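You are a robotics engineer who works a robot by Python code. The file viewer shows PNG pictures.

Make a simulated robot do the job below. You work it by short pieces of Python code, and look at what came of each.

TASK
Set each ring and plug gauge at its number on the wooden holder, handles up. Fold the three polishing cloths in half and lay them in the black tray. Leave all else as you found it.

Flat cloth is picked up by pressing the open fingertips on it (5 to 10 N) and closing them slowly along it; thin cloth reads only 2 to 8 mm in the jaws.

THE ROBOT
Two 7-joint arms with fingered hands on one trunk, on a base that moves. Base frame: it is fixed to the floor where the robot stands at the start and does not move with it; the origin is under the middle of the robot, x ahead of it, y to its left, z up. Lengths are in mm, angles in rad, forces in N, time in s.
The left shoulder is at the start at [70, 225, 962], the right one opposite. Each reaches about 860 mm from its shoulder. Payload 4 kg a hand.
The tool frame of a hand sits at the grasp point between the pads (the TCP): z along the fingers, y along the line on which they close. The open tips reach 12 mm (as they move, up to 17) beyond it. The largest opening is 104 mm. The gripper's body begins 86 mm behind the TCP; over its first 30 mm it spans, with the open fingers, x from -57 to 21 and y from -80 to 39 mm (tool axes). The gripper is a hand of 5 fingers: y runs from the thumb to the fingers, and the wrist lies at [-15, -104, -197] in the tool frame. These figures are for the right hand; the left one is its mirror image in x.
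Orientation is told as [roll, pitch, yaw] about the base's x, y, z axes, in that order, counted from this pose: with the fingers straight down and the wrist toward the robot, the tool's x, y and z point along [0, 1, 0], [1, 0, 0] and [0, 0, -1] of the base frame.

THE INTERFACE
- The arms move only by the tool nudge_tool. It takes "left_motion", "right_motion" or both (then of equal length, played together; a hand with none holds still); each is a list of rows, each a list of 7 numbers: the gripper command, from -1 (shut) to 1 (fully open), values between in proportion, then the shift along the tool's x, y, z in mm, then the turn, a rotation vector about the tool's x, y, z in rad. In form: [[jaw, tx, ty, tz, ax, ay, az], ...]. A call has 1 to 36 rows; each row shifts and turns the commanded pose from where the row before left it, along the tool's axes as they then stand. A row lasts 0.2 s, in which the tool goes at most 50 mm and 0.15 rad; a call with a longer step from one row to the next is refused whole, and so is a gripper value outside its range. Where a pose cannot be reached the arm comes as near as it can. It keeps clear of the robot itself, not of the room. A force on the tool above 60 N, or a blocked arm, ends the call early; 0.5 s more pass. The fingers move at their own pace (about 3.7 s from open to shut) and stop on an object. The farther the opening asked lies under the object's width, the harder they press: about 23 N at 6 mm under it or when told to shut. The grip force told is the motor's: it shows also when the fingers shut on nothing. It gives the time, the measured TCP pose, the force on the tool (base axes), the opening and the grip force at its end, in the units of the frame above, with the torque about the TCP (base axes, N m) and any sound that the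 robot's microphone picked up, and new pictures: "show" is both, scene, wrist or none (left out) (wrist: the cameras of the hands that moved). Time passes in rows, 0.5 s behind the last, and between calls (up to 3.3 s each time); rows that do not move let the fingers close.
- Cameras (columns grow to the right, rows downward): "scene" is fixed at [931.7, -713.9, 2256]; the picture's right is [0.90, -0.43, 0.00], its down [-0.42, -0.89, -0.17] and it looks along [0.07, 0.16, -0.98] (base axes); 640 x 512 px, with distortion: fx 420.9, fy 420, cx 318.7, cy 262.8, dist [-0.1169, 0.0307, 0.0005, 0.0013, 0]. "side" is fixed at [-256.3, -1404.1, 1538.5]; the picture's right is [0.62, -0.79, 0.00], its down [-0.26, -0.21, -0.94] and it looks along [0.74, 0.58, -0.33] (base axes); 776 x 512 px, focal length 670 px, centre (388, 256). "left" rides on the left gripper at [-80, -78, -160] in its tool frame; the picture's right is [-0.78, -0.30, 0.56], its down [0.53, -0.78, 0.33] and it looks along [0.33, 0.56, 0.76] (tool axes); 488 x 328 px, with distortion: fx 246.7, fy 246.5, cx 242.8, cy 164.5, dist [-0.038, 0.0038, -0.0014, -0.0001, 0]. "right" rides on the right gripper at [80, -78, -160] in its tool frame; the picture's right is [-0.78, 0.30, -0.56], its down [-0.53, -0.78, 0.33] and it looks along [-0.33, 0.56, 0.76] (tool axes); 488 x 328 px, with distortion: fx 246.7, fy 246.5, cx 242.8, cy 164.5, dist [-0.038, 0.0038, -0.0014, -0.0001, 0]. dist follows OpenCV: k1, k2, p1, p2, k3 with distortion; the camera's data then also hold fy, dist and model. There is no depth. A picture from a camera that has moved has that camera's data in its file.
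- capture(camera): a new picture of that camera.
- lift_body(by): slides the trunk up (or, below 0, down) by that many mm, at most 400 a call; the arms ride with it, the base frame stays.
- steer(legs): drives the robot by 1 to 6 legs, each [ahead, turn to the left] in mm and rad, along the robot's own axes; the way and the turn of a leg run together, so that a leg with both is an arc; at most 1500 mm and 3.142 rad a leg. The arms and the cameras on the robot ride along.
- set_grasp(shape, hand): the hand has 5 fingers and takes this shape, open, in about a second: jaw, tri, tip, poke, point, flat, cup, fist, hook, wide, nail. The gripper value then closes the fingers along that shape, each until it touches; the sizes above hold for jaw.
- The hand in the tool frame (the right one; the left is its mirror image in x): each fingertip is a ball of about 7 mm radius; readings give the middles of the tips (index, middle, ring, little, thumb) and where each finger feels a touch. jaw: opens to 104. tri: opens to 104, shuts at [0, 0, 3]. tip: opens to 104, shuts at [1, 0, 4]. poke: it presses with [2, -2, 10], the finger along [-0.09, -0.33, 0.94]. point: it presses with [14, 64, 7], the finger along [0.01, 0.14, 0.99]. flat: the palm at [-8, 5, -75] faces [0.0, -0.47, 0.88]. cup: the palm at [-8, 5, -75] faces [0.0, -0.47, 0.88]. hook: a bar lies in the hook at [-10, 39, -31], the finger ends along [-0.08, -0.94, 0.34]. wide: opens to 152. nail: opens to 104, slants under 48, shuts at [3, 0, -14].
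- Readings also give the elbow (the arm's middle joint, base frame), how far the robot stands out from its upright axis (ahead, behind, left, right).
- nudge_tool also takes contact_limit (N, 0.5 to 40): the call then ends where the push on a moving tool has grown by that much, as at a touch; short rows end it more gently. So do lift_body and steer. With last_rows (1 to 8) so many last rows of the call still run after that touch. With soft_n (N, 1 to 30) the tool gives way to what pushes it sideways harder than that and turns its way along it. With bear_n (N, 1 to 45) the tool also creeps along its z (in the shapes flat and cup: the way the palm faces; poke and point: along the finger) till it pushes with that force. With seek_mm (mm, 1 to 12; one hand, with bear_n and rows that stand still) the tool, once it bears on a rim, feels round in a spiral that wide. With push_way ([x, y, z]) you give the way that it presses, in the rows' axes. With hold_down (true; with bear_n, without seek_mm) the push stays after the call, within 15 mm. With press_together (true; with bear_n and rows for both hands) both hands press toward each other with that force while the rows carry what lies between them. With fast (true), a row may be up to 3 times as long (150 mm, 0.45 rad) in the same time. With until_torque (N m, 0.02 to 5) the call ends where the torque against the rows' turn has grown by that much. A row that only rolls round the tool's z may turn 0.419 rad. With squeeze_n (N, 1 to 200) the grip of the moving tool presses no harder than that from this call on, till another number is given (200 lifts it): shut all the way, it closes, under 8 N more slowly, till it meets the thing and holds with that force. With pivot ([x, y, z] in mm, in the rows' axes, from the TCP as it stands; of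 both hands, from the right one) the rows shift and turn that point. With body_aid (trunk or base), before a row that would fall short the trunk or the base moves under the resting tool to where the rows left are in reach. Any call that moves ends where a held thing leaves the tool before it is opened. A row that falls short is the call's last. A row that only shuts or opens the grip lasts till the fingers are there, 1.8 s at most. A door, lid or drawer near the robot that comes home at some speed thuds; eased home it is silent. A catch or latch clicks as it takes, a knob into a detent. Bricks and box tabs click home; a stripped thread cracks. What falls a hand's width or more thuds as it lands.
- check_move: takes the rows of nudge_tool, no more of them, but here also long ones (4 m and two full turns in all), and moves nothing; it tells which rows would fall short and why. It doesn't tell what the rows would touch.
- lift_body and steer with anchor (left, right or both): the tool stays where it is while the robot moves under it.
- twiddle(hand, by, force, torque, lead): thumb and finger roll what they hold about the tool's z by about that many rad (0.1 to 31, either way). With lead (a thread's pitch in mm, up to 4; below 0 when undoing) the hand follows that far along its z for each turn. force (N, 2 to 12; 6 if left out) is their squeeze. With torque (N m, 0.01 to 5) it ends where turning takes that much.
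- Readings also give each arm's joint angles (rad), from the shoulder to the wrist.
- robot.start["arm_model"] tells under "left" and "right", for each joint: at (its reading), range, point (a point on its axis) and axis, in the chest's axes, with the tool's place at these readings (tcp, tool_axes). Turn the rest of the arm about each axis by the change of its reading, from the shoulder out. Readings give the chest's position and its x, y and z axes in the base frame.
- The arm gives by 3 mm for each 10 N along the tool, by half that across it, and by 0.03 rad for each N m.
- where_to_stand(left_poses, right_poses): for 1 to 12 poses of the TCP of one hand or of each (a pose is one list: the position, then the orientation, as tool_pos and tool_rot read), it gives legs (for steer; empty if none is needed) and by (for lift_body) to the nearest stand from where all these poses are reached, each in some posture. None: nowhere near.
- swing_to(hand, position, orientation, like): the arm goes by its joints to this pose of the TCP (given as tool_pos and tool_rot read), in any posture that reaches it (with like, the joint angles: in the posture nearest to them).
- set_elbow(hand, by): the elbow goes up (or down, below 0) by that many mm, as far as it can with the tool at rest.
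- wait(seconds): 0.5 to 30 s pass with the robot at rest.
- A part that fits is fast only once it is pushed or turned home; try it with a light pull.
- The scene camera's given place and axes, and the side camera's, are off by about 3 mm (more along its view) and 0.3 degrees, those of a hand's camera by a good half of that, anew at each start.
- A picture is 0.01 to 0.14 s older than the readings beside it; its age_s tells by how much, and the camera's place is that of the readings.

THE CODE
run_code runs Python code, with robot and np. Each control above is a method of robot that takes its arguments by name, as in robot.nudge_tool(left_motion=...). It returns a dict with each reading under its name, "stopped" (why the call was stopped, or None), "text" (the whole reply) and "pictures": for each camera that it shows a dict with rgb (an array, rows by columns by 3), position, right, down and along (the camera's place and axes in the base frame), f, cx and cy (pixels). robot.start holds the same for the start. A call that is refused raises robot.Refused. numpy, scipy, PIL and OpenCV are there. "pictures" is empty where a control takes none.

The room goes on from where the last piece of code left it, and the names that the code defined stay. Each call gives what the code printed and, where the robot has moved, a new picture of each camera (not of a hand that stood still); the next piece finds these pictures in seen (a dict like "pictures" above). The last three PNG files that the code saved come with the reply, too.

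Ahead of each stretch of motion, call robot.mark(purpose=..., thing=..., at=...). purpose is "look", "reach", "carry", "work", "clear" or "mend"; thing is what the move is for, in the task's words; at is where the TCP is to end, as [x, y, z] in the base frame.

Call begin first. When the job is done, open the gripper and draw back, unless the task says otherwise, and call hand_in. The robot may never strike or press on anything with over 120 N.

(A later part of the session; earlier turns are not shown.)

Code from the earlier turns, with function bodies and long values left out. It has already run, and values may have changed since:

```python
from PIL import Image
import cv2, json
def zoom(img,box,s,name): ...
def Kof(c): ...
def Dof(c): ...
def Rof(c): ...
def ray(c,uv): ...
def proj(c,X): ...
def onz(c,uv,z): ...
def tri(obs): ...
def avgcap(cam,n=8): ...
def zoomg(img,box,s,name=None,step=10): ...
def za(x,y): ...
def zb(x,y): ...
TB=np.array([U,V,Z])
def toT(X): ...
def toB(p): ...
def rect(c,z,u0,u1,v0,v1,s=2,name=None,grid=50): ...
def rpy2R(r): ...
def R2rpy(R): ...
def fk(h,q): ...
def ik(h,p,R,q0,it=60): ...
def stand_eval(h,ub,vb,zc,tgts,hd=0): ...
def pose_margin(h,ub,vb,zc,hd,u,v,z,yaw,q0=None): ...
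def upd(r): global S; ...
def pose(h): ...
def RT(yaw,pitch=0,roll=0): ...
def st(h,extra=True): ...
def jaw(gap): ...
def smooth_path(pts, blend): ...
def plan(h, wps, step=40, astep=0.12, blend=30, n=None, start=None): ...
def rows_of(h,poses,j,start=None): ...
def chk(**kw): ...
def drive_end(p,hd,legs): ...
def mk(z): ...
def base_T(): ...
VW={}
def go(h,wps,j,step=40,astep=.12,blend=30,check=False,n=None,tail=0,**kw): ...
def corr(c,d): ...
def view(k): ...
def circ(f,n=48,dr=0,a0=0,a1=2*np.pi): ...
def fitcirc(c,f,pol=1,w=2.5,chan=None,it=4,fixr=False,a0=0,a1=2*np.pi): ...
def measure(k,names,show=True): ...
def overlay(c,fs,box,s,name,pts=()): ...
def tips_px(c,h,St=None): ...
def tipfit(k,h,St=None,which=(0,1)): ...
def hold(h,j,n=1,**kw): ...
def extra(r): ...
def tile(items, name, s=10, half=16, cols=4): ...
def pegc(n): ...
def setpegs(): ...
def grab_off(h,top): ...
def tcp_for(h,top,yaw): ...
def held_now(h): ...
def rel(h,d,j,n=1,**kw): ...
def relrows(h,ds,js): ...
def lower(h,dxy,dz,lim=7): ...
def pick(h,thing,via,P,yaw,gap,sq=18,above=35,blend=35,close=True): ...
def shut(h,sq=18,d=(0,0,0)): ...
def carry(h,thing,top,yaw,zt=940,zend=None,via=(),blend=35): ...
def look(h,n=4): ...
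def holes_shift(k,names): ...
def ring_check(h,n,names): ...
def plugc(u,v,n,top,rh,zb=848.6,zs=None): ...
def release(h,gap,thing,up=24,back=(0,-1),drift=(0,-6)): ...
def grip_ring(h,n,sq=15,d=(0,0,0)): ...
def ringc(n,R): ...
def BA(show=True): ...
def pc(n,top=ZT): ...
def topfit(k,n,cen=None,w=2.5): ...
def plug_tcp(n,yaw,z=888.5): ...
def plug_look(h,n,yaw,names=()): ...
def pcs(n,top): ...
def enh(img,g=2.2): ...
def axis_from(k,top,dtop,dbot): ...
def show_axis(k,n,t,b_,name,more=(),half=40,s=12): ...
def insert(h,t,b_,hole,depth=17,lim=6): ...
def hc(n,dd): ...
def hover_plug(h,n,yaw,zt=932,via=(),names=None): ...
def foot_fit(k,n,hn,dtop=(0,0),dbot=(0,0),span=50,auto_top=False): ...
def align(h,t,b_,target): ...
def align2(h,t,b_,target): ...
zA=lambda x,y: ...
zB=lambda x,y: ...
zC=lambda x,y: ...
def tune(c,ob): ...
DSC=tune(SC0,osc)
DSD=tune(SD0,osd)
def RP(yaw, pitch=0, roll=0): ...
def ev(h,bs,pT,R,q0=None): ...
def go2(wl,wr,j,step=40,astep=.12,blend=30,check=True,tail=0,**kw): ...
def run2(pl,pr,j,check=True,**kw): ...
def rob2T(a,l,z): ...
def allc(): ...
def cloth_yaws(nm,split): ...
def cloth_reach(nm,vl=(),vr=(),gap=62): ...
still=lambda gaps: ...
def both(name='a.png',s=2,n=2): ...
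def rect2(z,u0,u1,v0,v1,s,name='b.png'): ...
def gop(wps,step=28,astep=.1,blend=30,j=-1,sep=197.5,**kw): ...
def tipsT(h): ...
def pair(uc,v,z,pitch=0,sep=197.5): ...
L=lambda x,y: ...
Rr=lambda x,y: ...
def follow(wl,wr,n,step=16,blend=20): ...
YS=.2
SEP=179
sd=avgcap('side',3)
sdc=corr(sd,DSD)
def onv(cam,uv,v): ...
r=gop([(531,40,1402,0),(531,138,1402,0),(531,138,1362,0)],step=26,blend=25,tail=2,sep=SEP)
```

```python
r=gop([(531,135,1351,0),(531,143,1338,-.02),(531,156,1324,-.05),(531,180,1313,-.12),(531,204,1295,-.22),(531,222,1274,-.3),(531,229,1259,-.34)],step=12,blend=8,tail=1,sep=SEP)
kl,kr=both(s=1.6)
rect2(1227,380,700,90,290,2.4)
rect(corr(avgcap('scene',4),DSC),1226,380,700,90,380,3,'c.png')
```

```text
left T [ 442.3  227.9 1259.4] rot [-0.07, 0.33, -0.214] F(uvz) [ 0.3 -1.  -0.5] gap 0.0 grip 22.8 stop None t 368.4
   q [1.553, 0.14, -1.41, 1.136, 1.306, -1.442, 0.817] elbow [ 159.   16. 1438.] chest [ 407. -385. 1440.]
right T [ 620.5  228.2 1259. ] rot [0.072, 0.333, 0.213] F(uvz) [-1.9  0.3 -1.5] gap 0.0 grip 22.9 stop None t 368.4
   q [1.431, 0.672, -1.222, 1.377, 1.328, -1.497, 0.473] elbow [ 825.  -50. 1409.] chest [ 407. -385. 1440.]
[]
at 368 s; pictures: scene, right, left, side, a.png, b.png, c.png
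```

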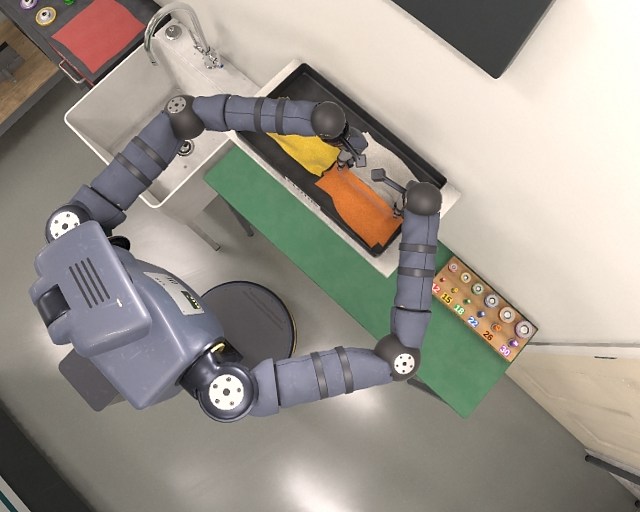

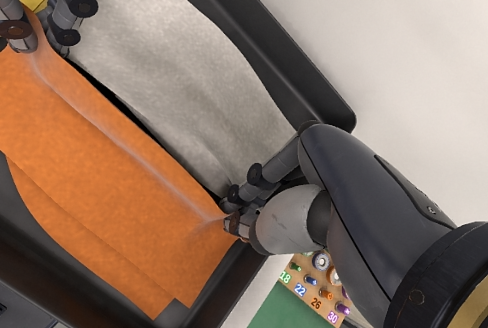

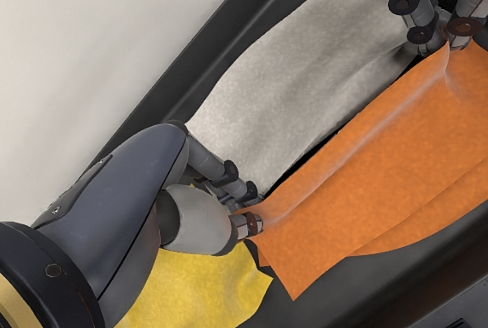

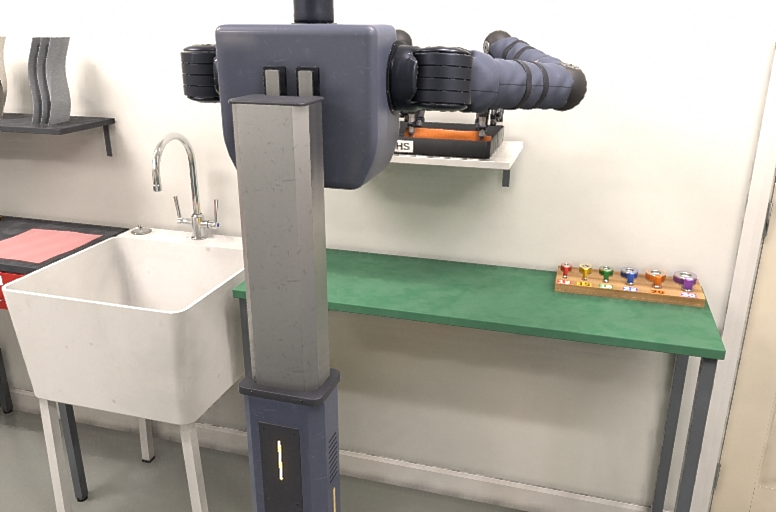

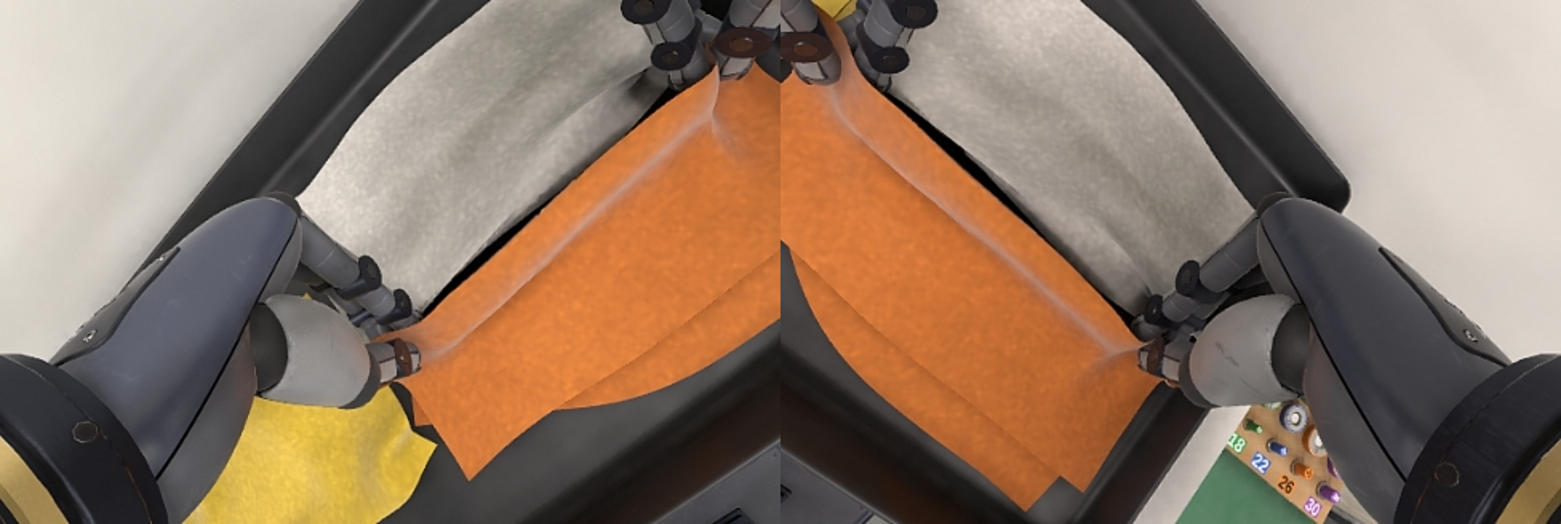

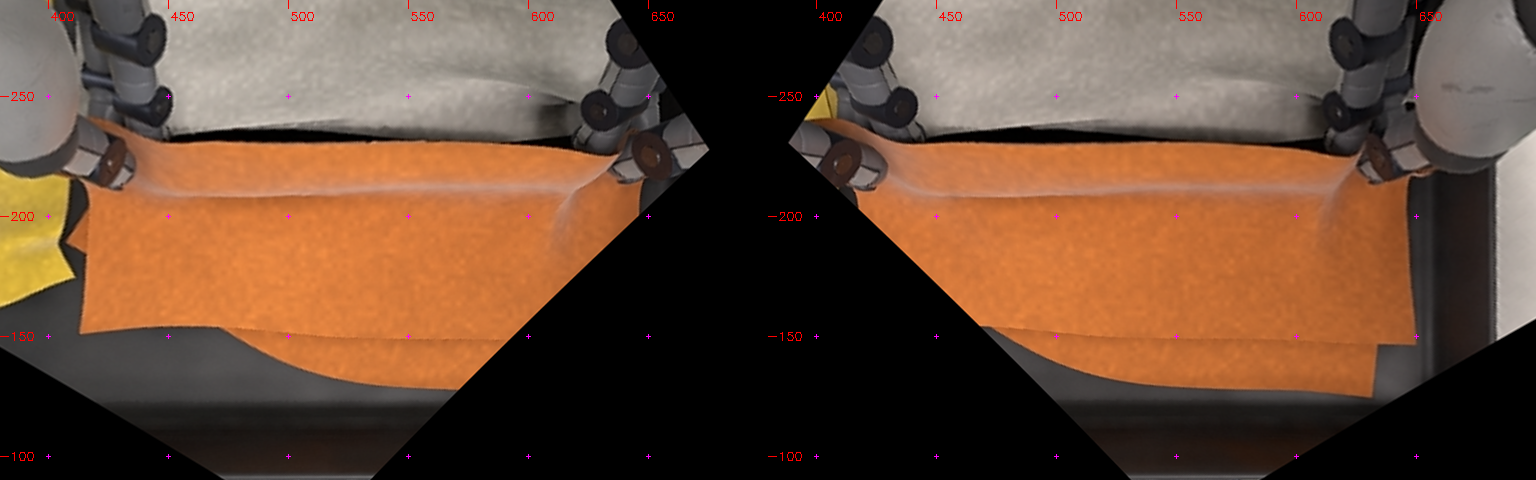

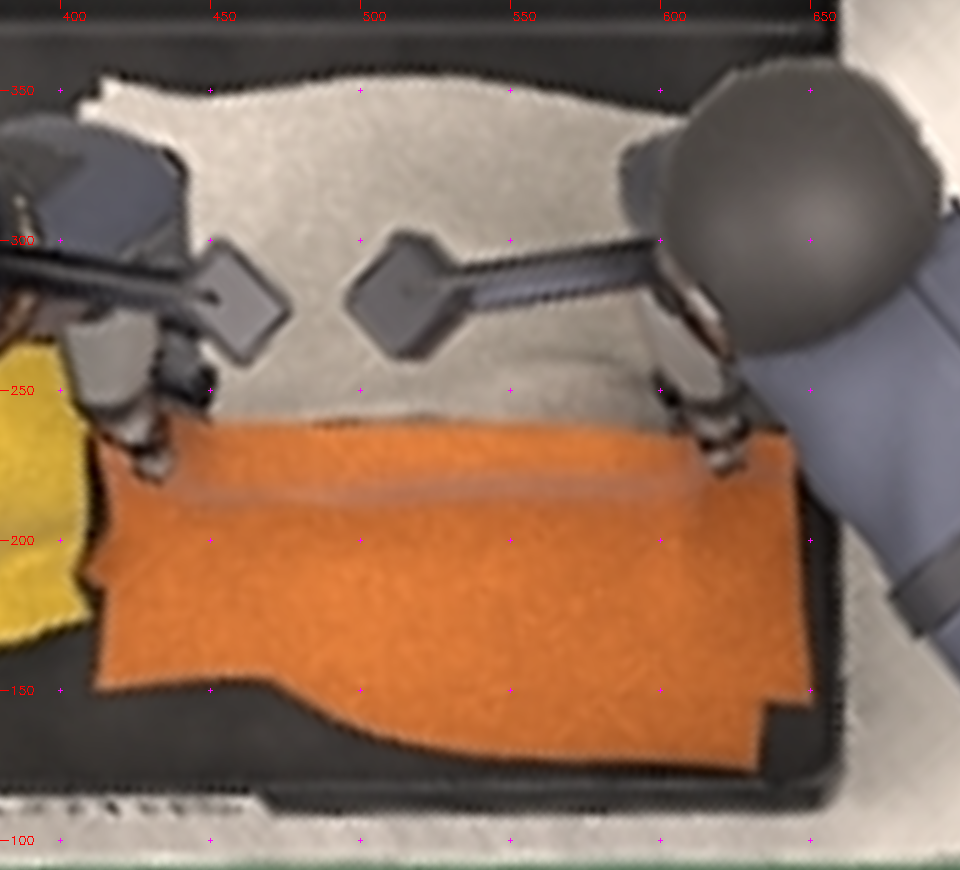

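```python
st('left');st('right')
kl,kr=both(s=1.6)
rect(corr(avgcap('scene',4),DSC),1226,120,720,60,430,2,'c.png')
```

```text
left T [ 442.3  227.9 1259.4] rot [-0.07, 0.33, -0.214] F(uvz) [ 0.3 -1.  -0.5] gap 0.0 grip 22.8 stop None t 368.4
   q [1.553, 0.14, -1.41, 1.136, 1.306, -1.442, 0.817] elbow [ 159.   16. 1438.] chest [ 407. -385. 1440.]
right T [ 620.5  228.2 1259. ] rot [0.072, 0.333, 0.213] F(uvz) [-1.9  0.3 -1.5] gap 0.0 grip 22.9 stop None t 368.4
   q [1.431, 0.672, -1.222, 1.377, 1.328, -1.497, 0.473] elbow [ 825.  -50. 1409.] chest [ 407. -385. 1440.]
at 368 s; pictures: a.png, c.png
```

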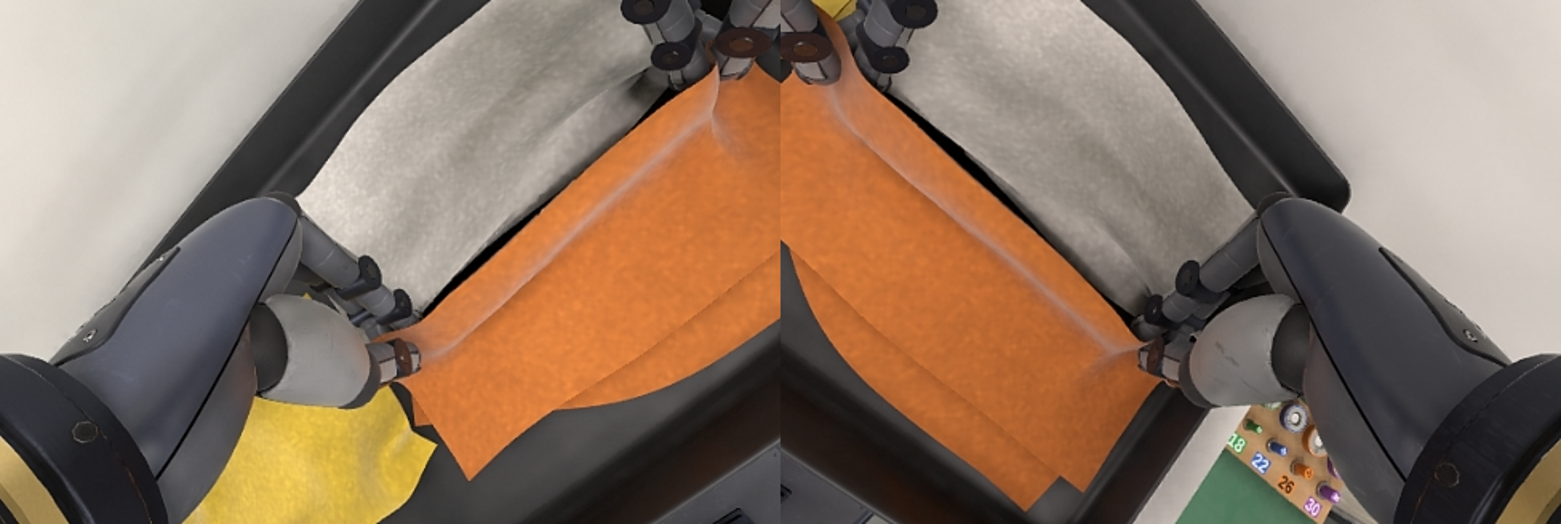

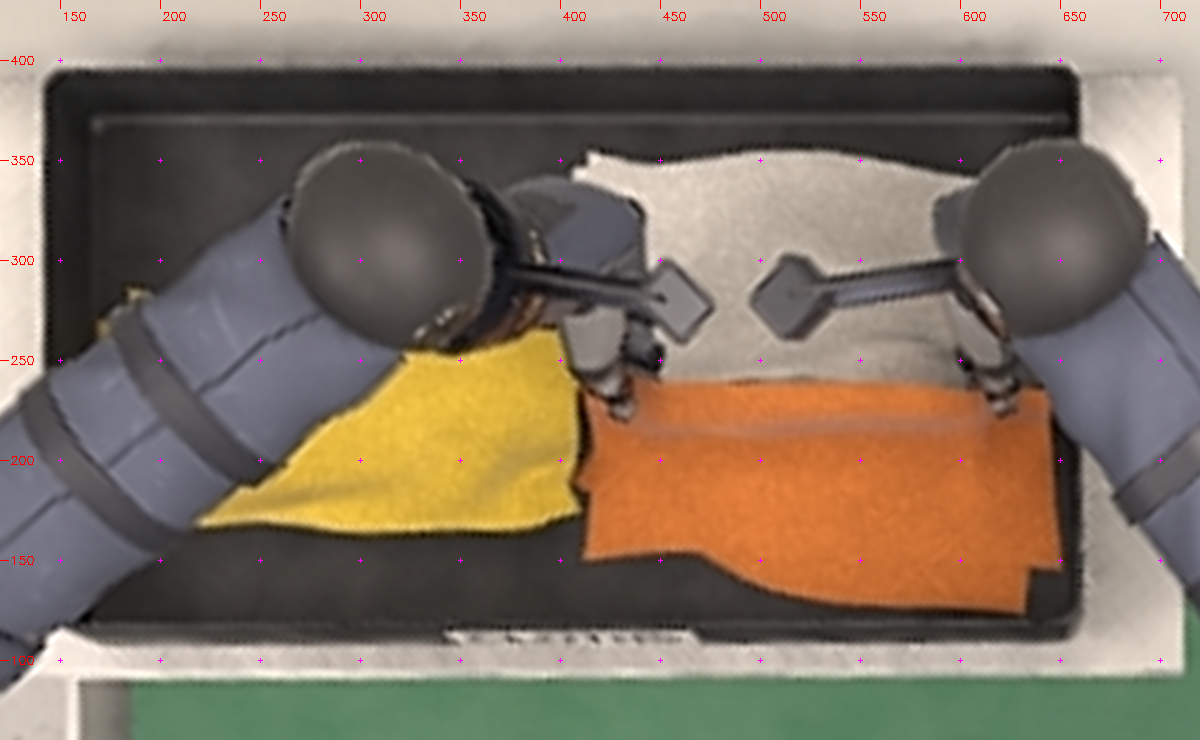

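```python
kl=look('left',8); kr=look('right',8)
a=VW[kl]['rgb']; b=VW[kr]['rgb']
def enh(im,box,s):
    x0,y0,x1,y1=box; c=im[y0:y1,x0:x1].astype(np.float32)
    return cv2.resize(c,None,fx=s,fy=s,interpolation=cv2.INTER_CUBIC)
c=enh(a,(220,170,420,320),6)
Image.fromarray(np.clip(c,0,255).astype(np.uint8)).save('a.png')
g=c[...,0]; g=np.clip((g-150)/(240-150),0,1)*255
Image.fromarray(g.astype(np.uint8)).save('b.png')
c=enh(b,(0,0,200,260),4); g=c[...,0]; g=np.clip((g-150)/(240-150),0,1)*255
Image.fromarray(np.concatenate([np.clip(c,0,255),np.repeat(g[...,None],3,2)],1).astype(np.uint8)).save('c.png')
```

```text
at 368 s; pictures: a.png, b.png, c.png
```

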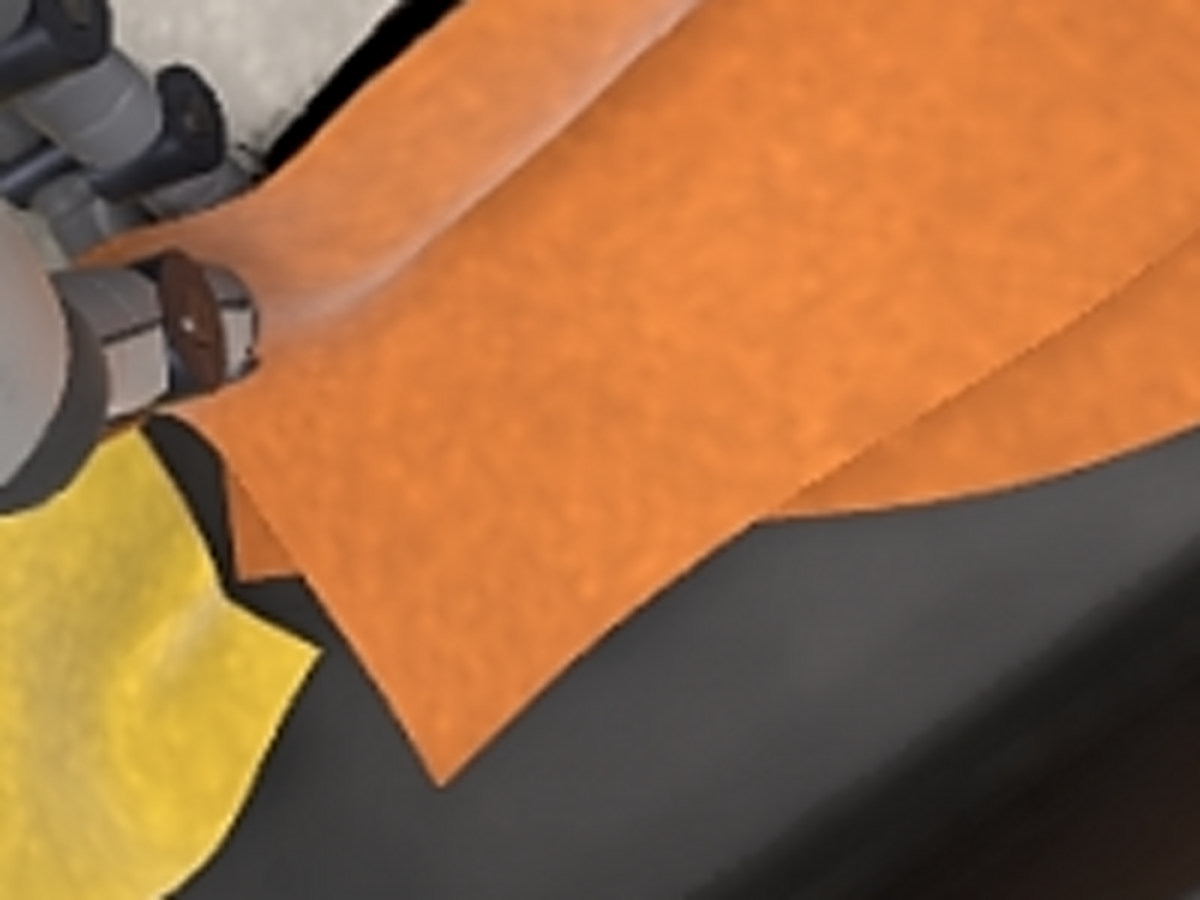

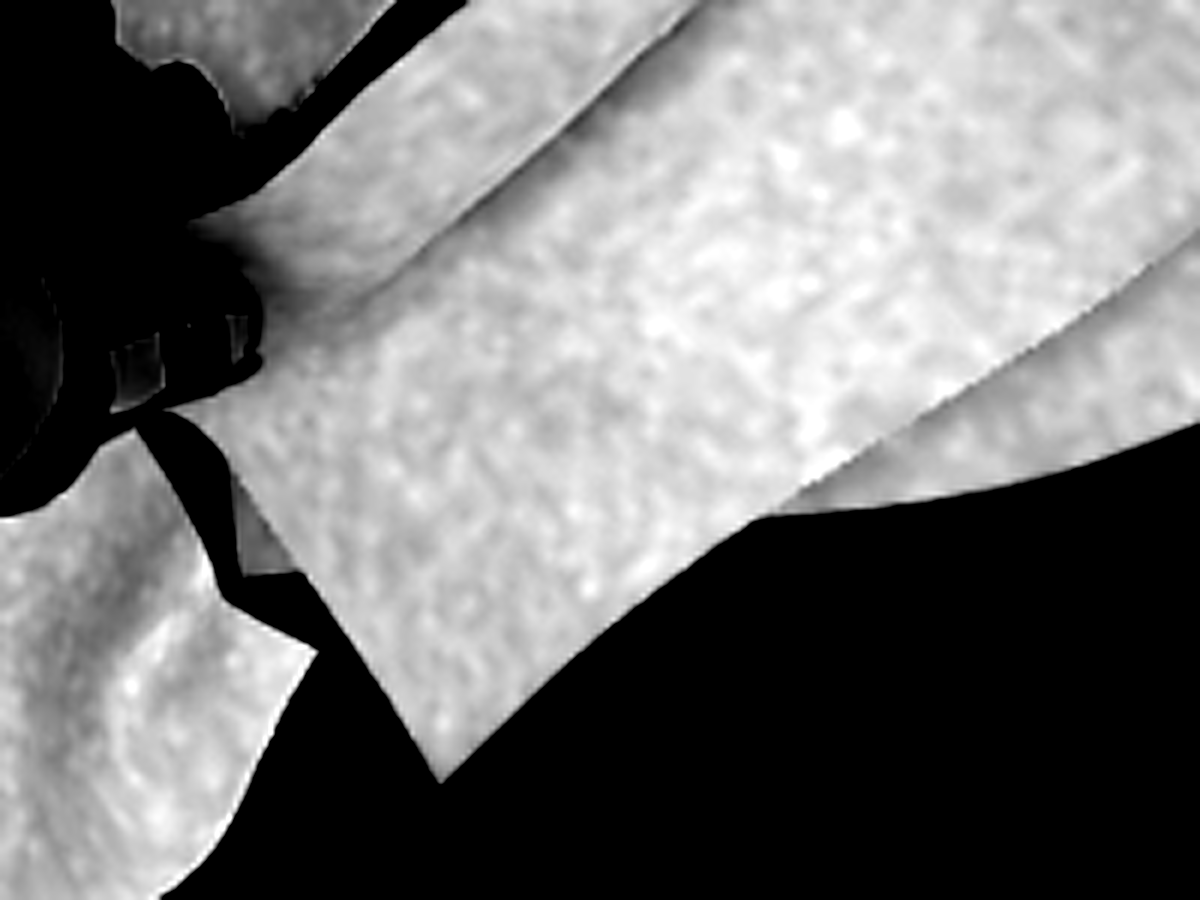

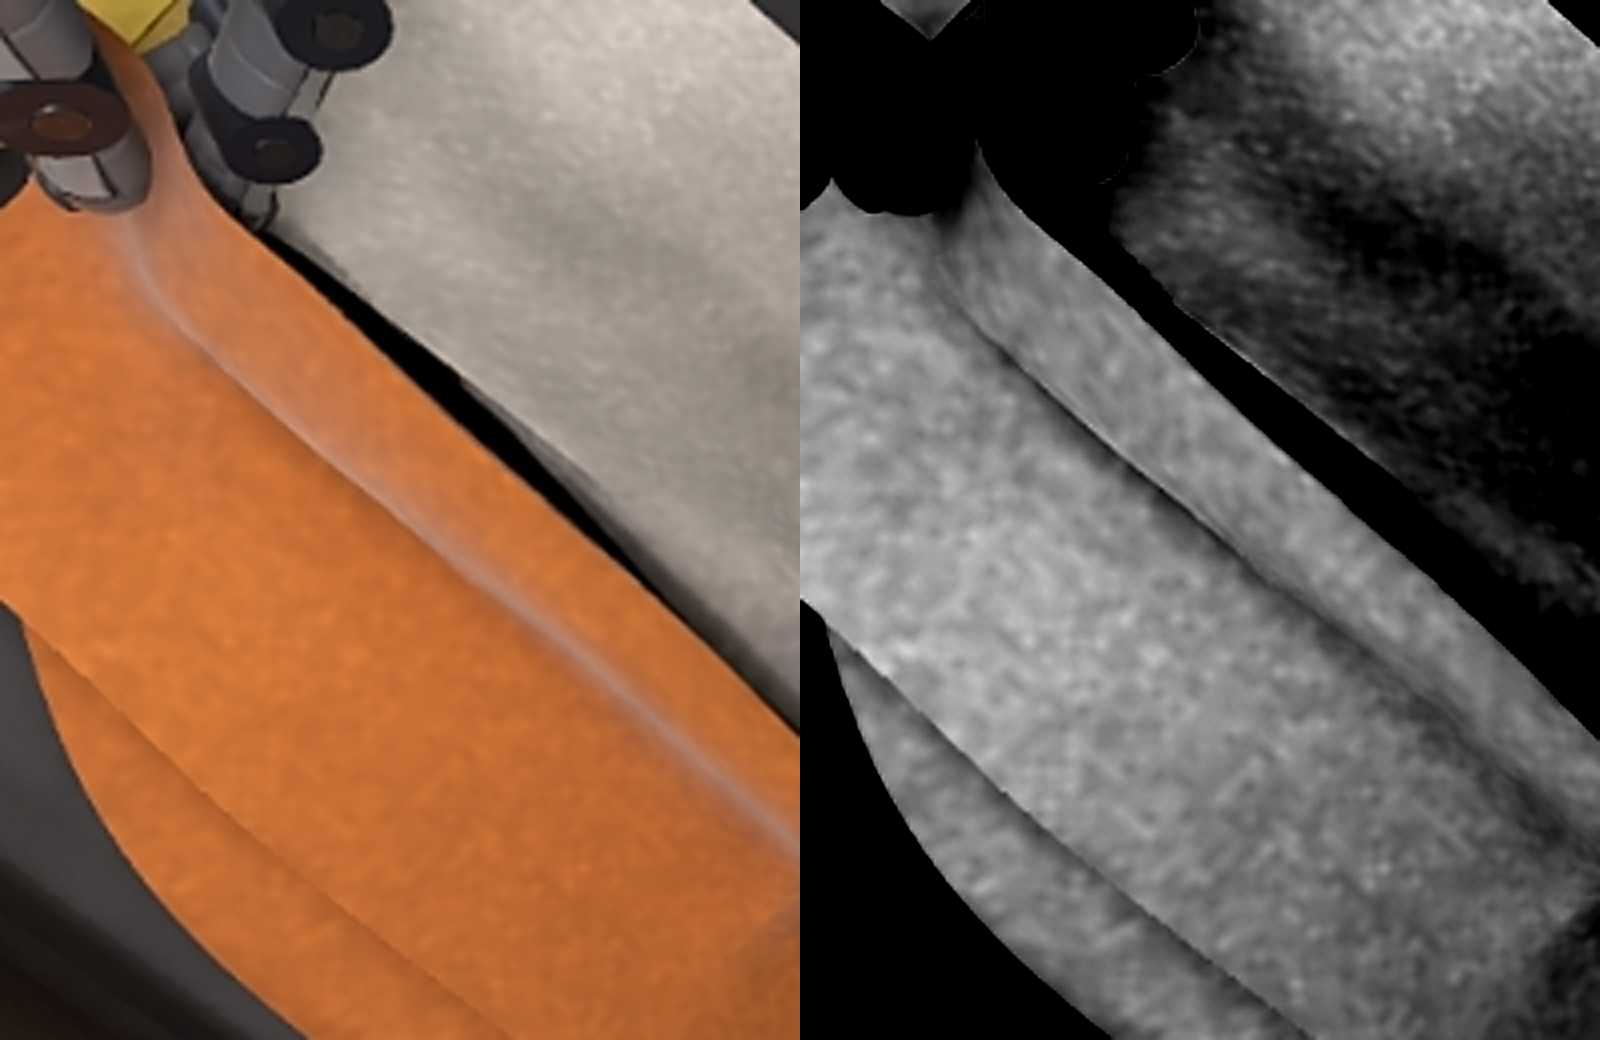

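```python
robot.mark(purpose='carry',thing='orange polishing cloth',at=toB([442,246,1258]).tolist())
r=go2([((441.5,246,1258),RP(-YS,-.36))],[((620.0,230,1257),RP(YS,-.36))],-1,step=6,astep=.05,blend=5,tail=1)
kl,kr=both(s=1.6)
rect(corr(avgcap('scene',4),DSC),1226,120,720,60,430,2,'c.png')
rect2(1227,380,700,90,290,2.4)
```

```text
left T [ 441.1  246.5 1258.2] rot [-0.075, 0.354, -0.216] F(uvz) [ 0.1 -2.7  0. ] gap 0.0 grip 23.1 stop None t 370.0
   q [1.555, 0.084, -1.398, 0.986, 1.325, -1.44, 0.721] elbow [ 177.   17. 1439.] chest [ 407. -385. 1440.]
right T [ 620.   230.5 1257.2] rot [0.07, 0.352, 0.213] F(uvz) [-3.2  1.1 -0.9] gap 0.0 grip 23.0 stop None t 370.0
   q [1.435, 0.654, -1.225, 1.346, 1.333, -1.51, 0.461] elbow [ 821.  -47. 1410.] chest [ 407. -385. 1440.]
[]
at 370 s; pictures: scene, left, side, a.png, c.png, b.png
```

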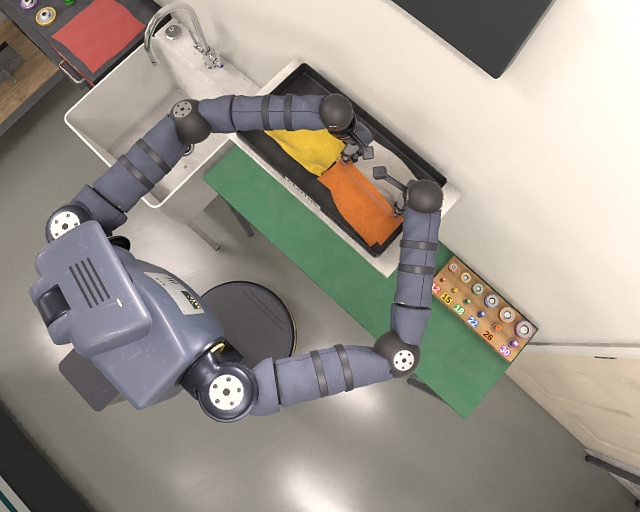

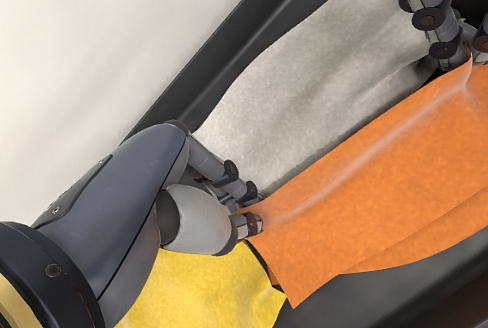

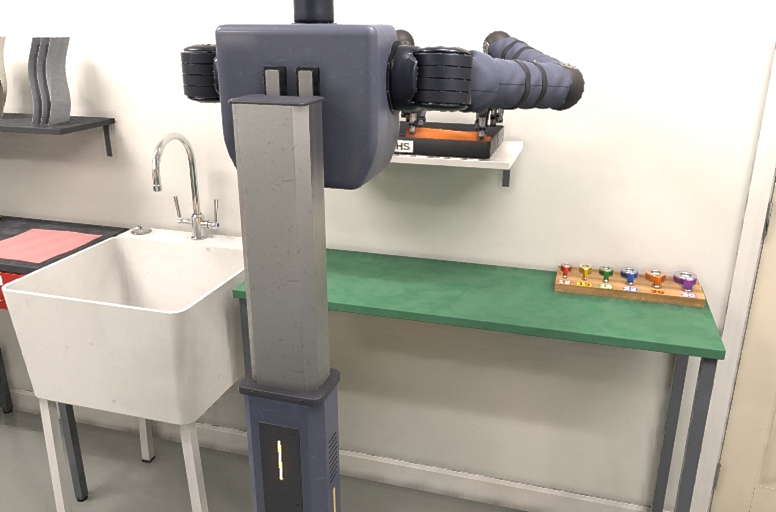

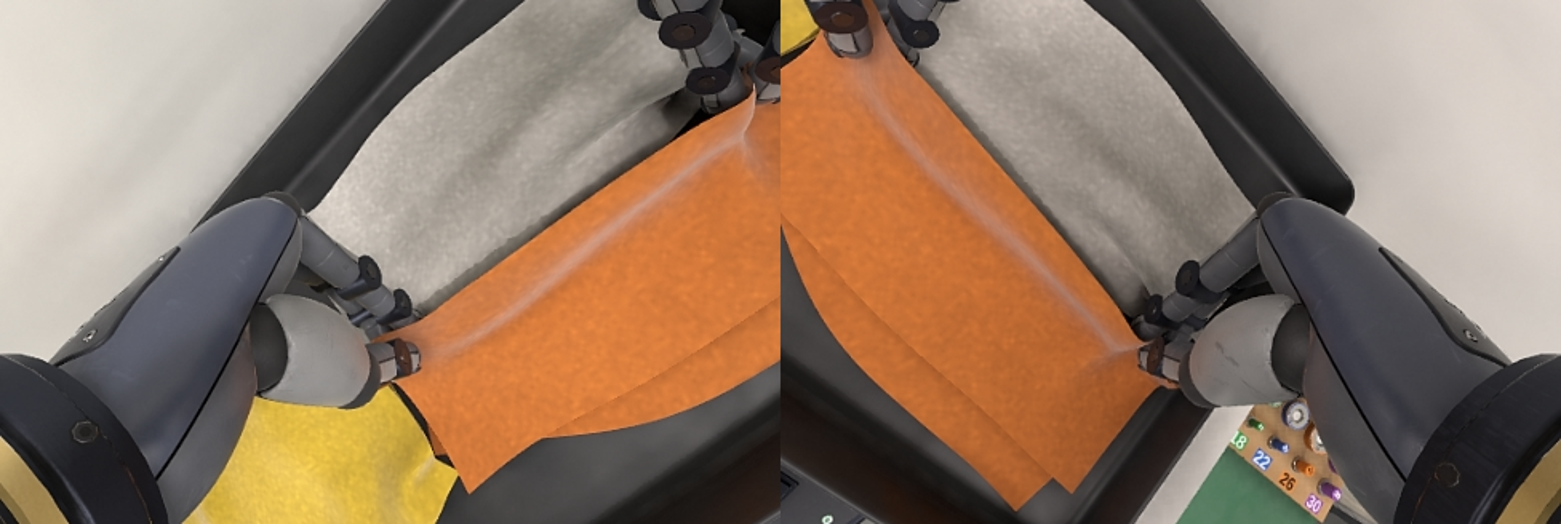

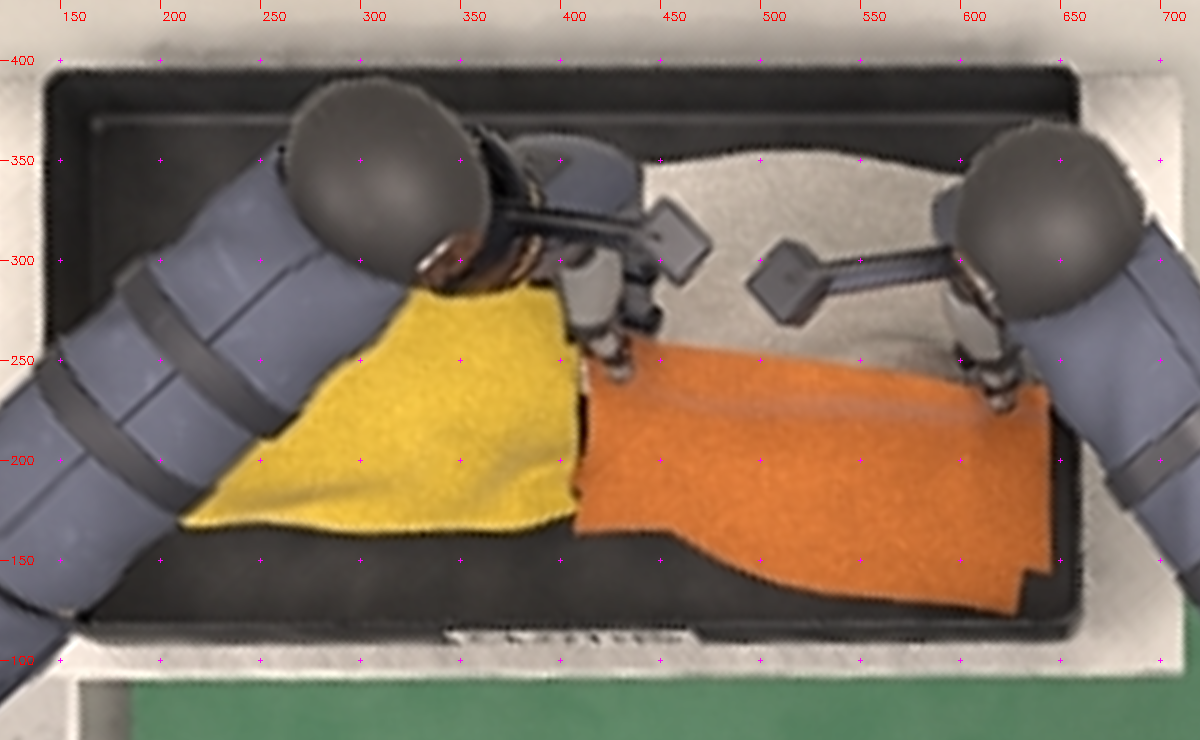

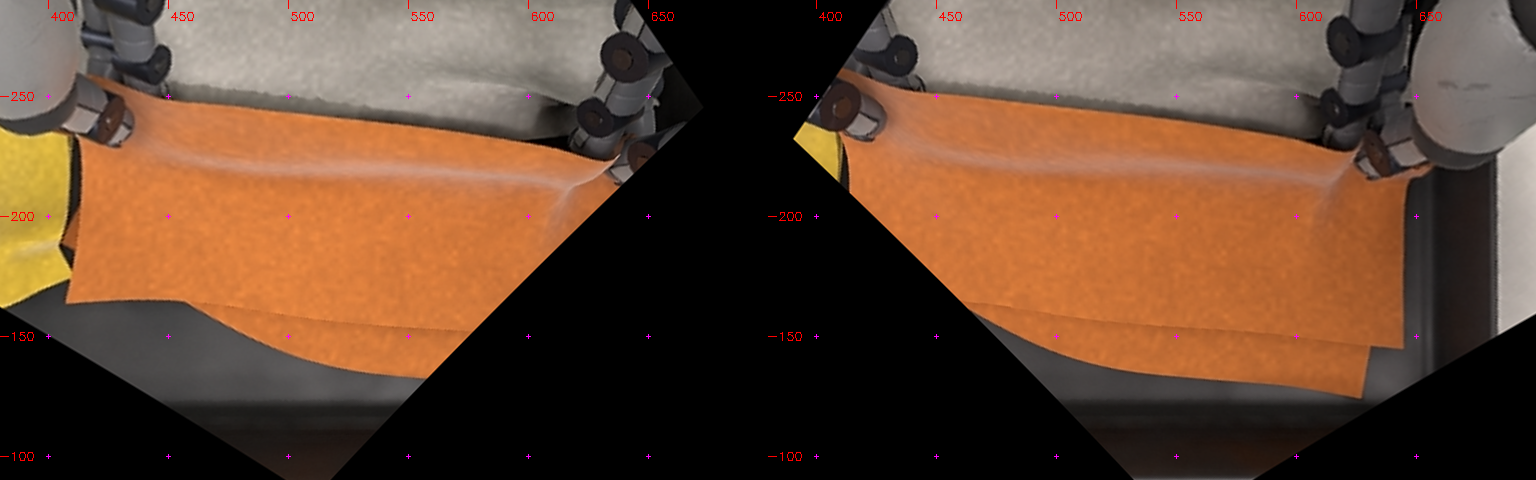

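```python
robot.mark(purpose='clear',thing='orange polishing cloth',at=toB([531,258,1305]).tolist())
r=upd(robot.nudge_tool(left_motion=still([26]),right_motion=still([26])))
r=go2([((441,266,1263),RP(-YS,-.32)),((441,268,1305),RP(-YS,-.2))],[((620,251,1264),RP(YS,-.32)),((620,253,1305),RP(YS,-.2))],jaw(26),step=13,astep=.05,blend=12)
kl,kr=both(s=1.6)
rect(corr(avgcap('scene',4),DSC),1226,120,720,60,430,2,'c.png')
rect2(1227,380,700,90,290,2.4)
```

```text
left T [ 441.4  267.7 1304.9] rot [-0.042, 0.194, -0.206] F(uvz) [-0.3  0.3 -1.3] gap 26.4 grip 0.1 stop None t 373.0
   q [1.649, 0.108, -1.414, 1.047, 1.276, -1.395, 0.759] elbow [ 169.   16. 1462.] chest [ 407. -385. 1433.]
right T [ 619.8  253.3 1305.2] rot [0.044, 0.204, 0.206] F(uvz) [-1.2 -0.6 -2.8] gap 27.3 grip 0.1 stop None t 373.0
   q [1.531, 0.668, -1.234, 1.368, 1.312, -1.456, 0.468] elbow [ 825.  -48. 1429.] chest [ 407. -385. 1433.]
[]
at 373 s; pictures: scene, right, left, side, a.png, c.png, b.png
```

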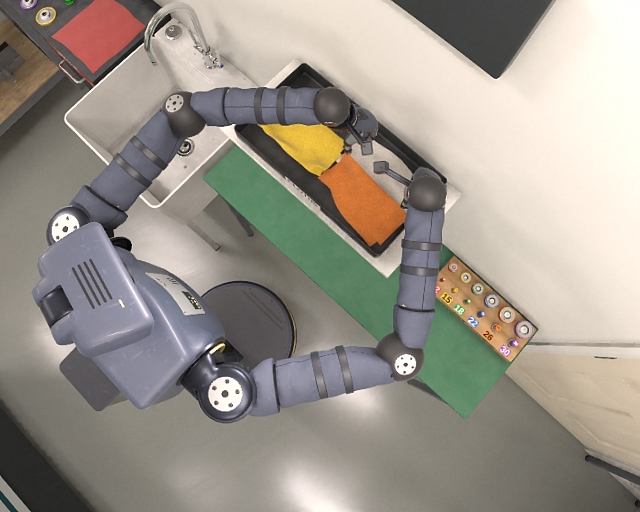

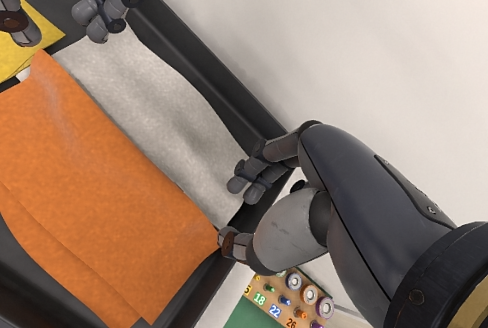

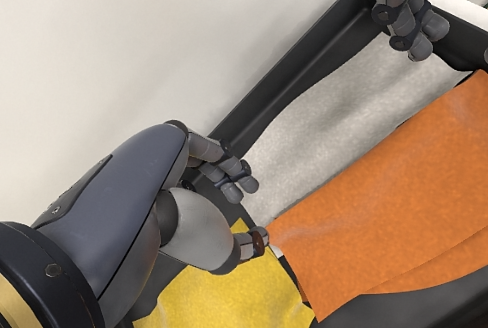

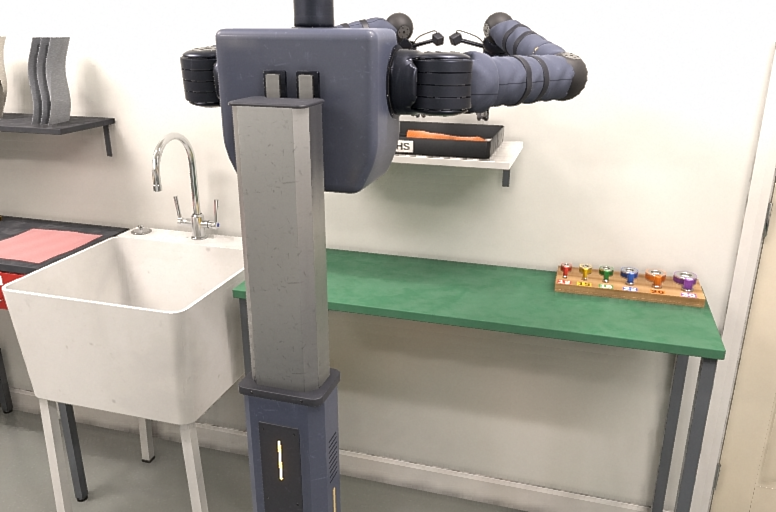

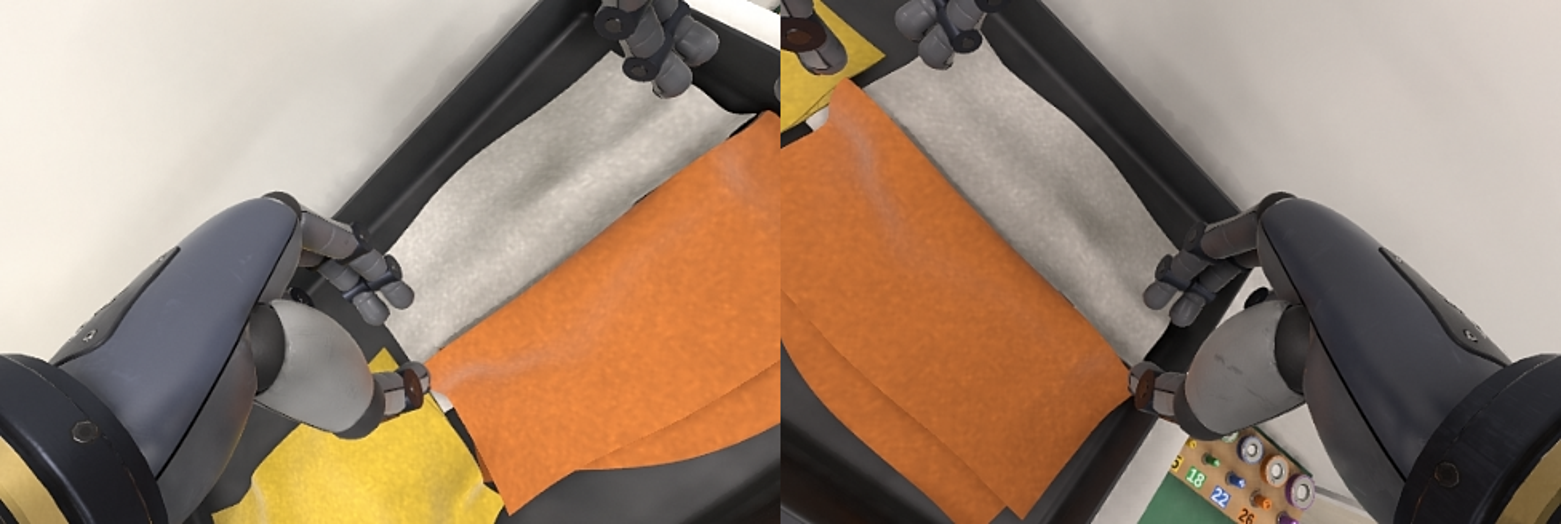

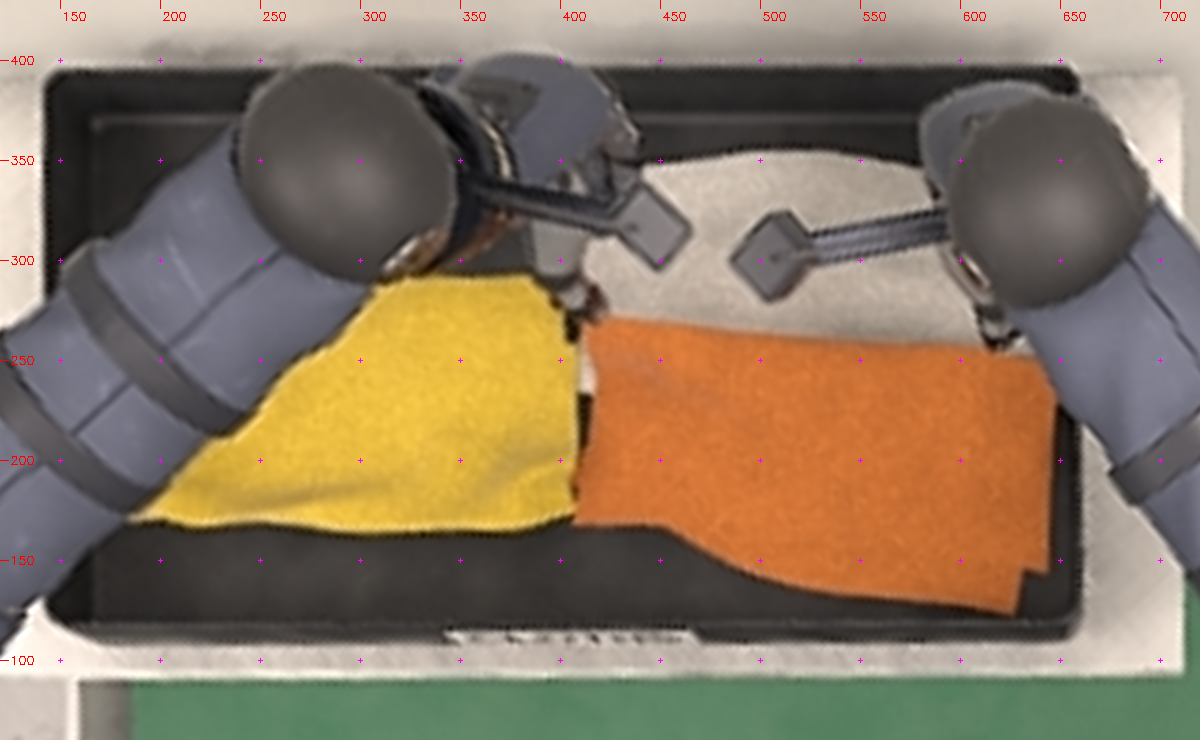

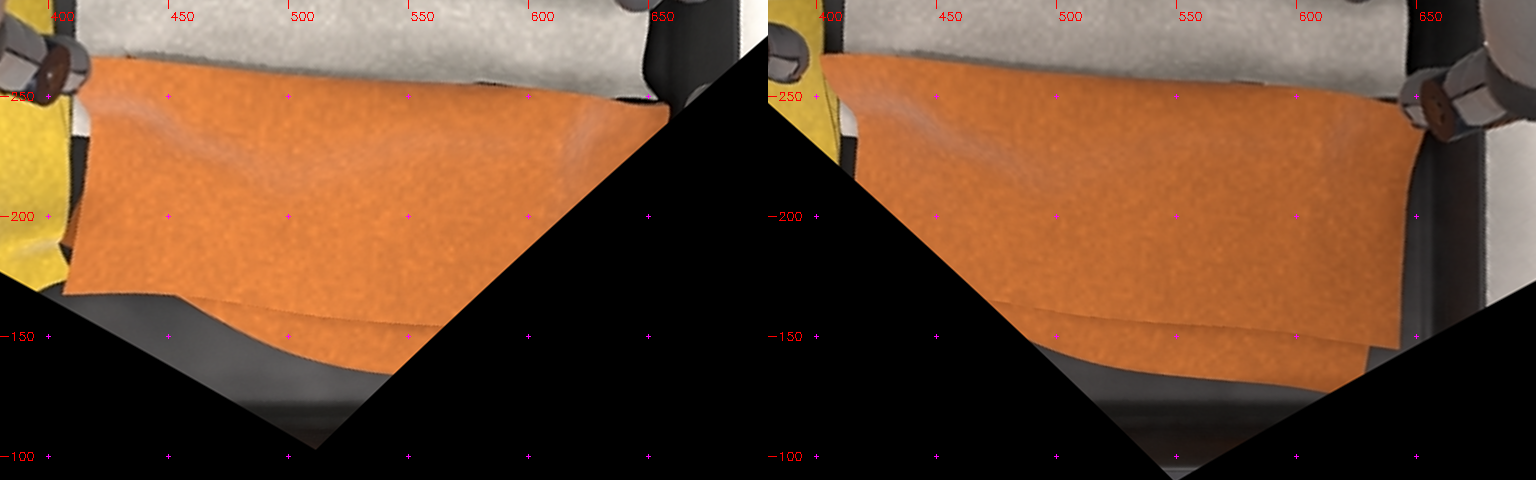

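```python
kl=look('left',6); kr=look('right',6)
cs=corr(avgcap('side',8),DSD)
Image.fromarray(cs['rgb'][105:175,390:530]).resize((1400,700),Image.BICUBIC).save('a.png')
a=VW[kl]['rgb']; b=VW[kr]['rgb']
Image.fromarray(np.concatenate([a[180:328,220:380],b[20:168,0:160]],1)).resize((1600,740),Image.BICUBIC).save('b.png')
Image.fromarray(np.concatenate([a[30:178,328:488],b[180:328,100:260]],1)).resize((1600,740),Image.BICUBIC).save('c.png')
```

```text
at 373 s; pictures: a.png, b.png, c.png
```

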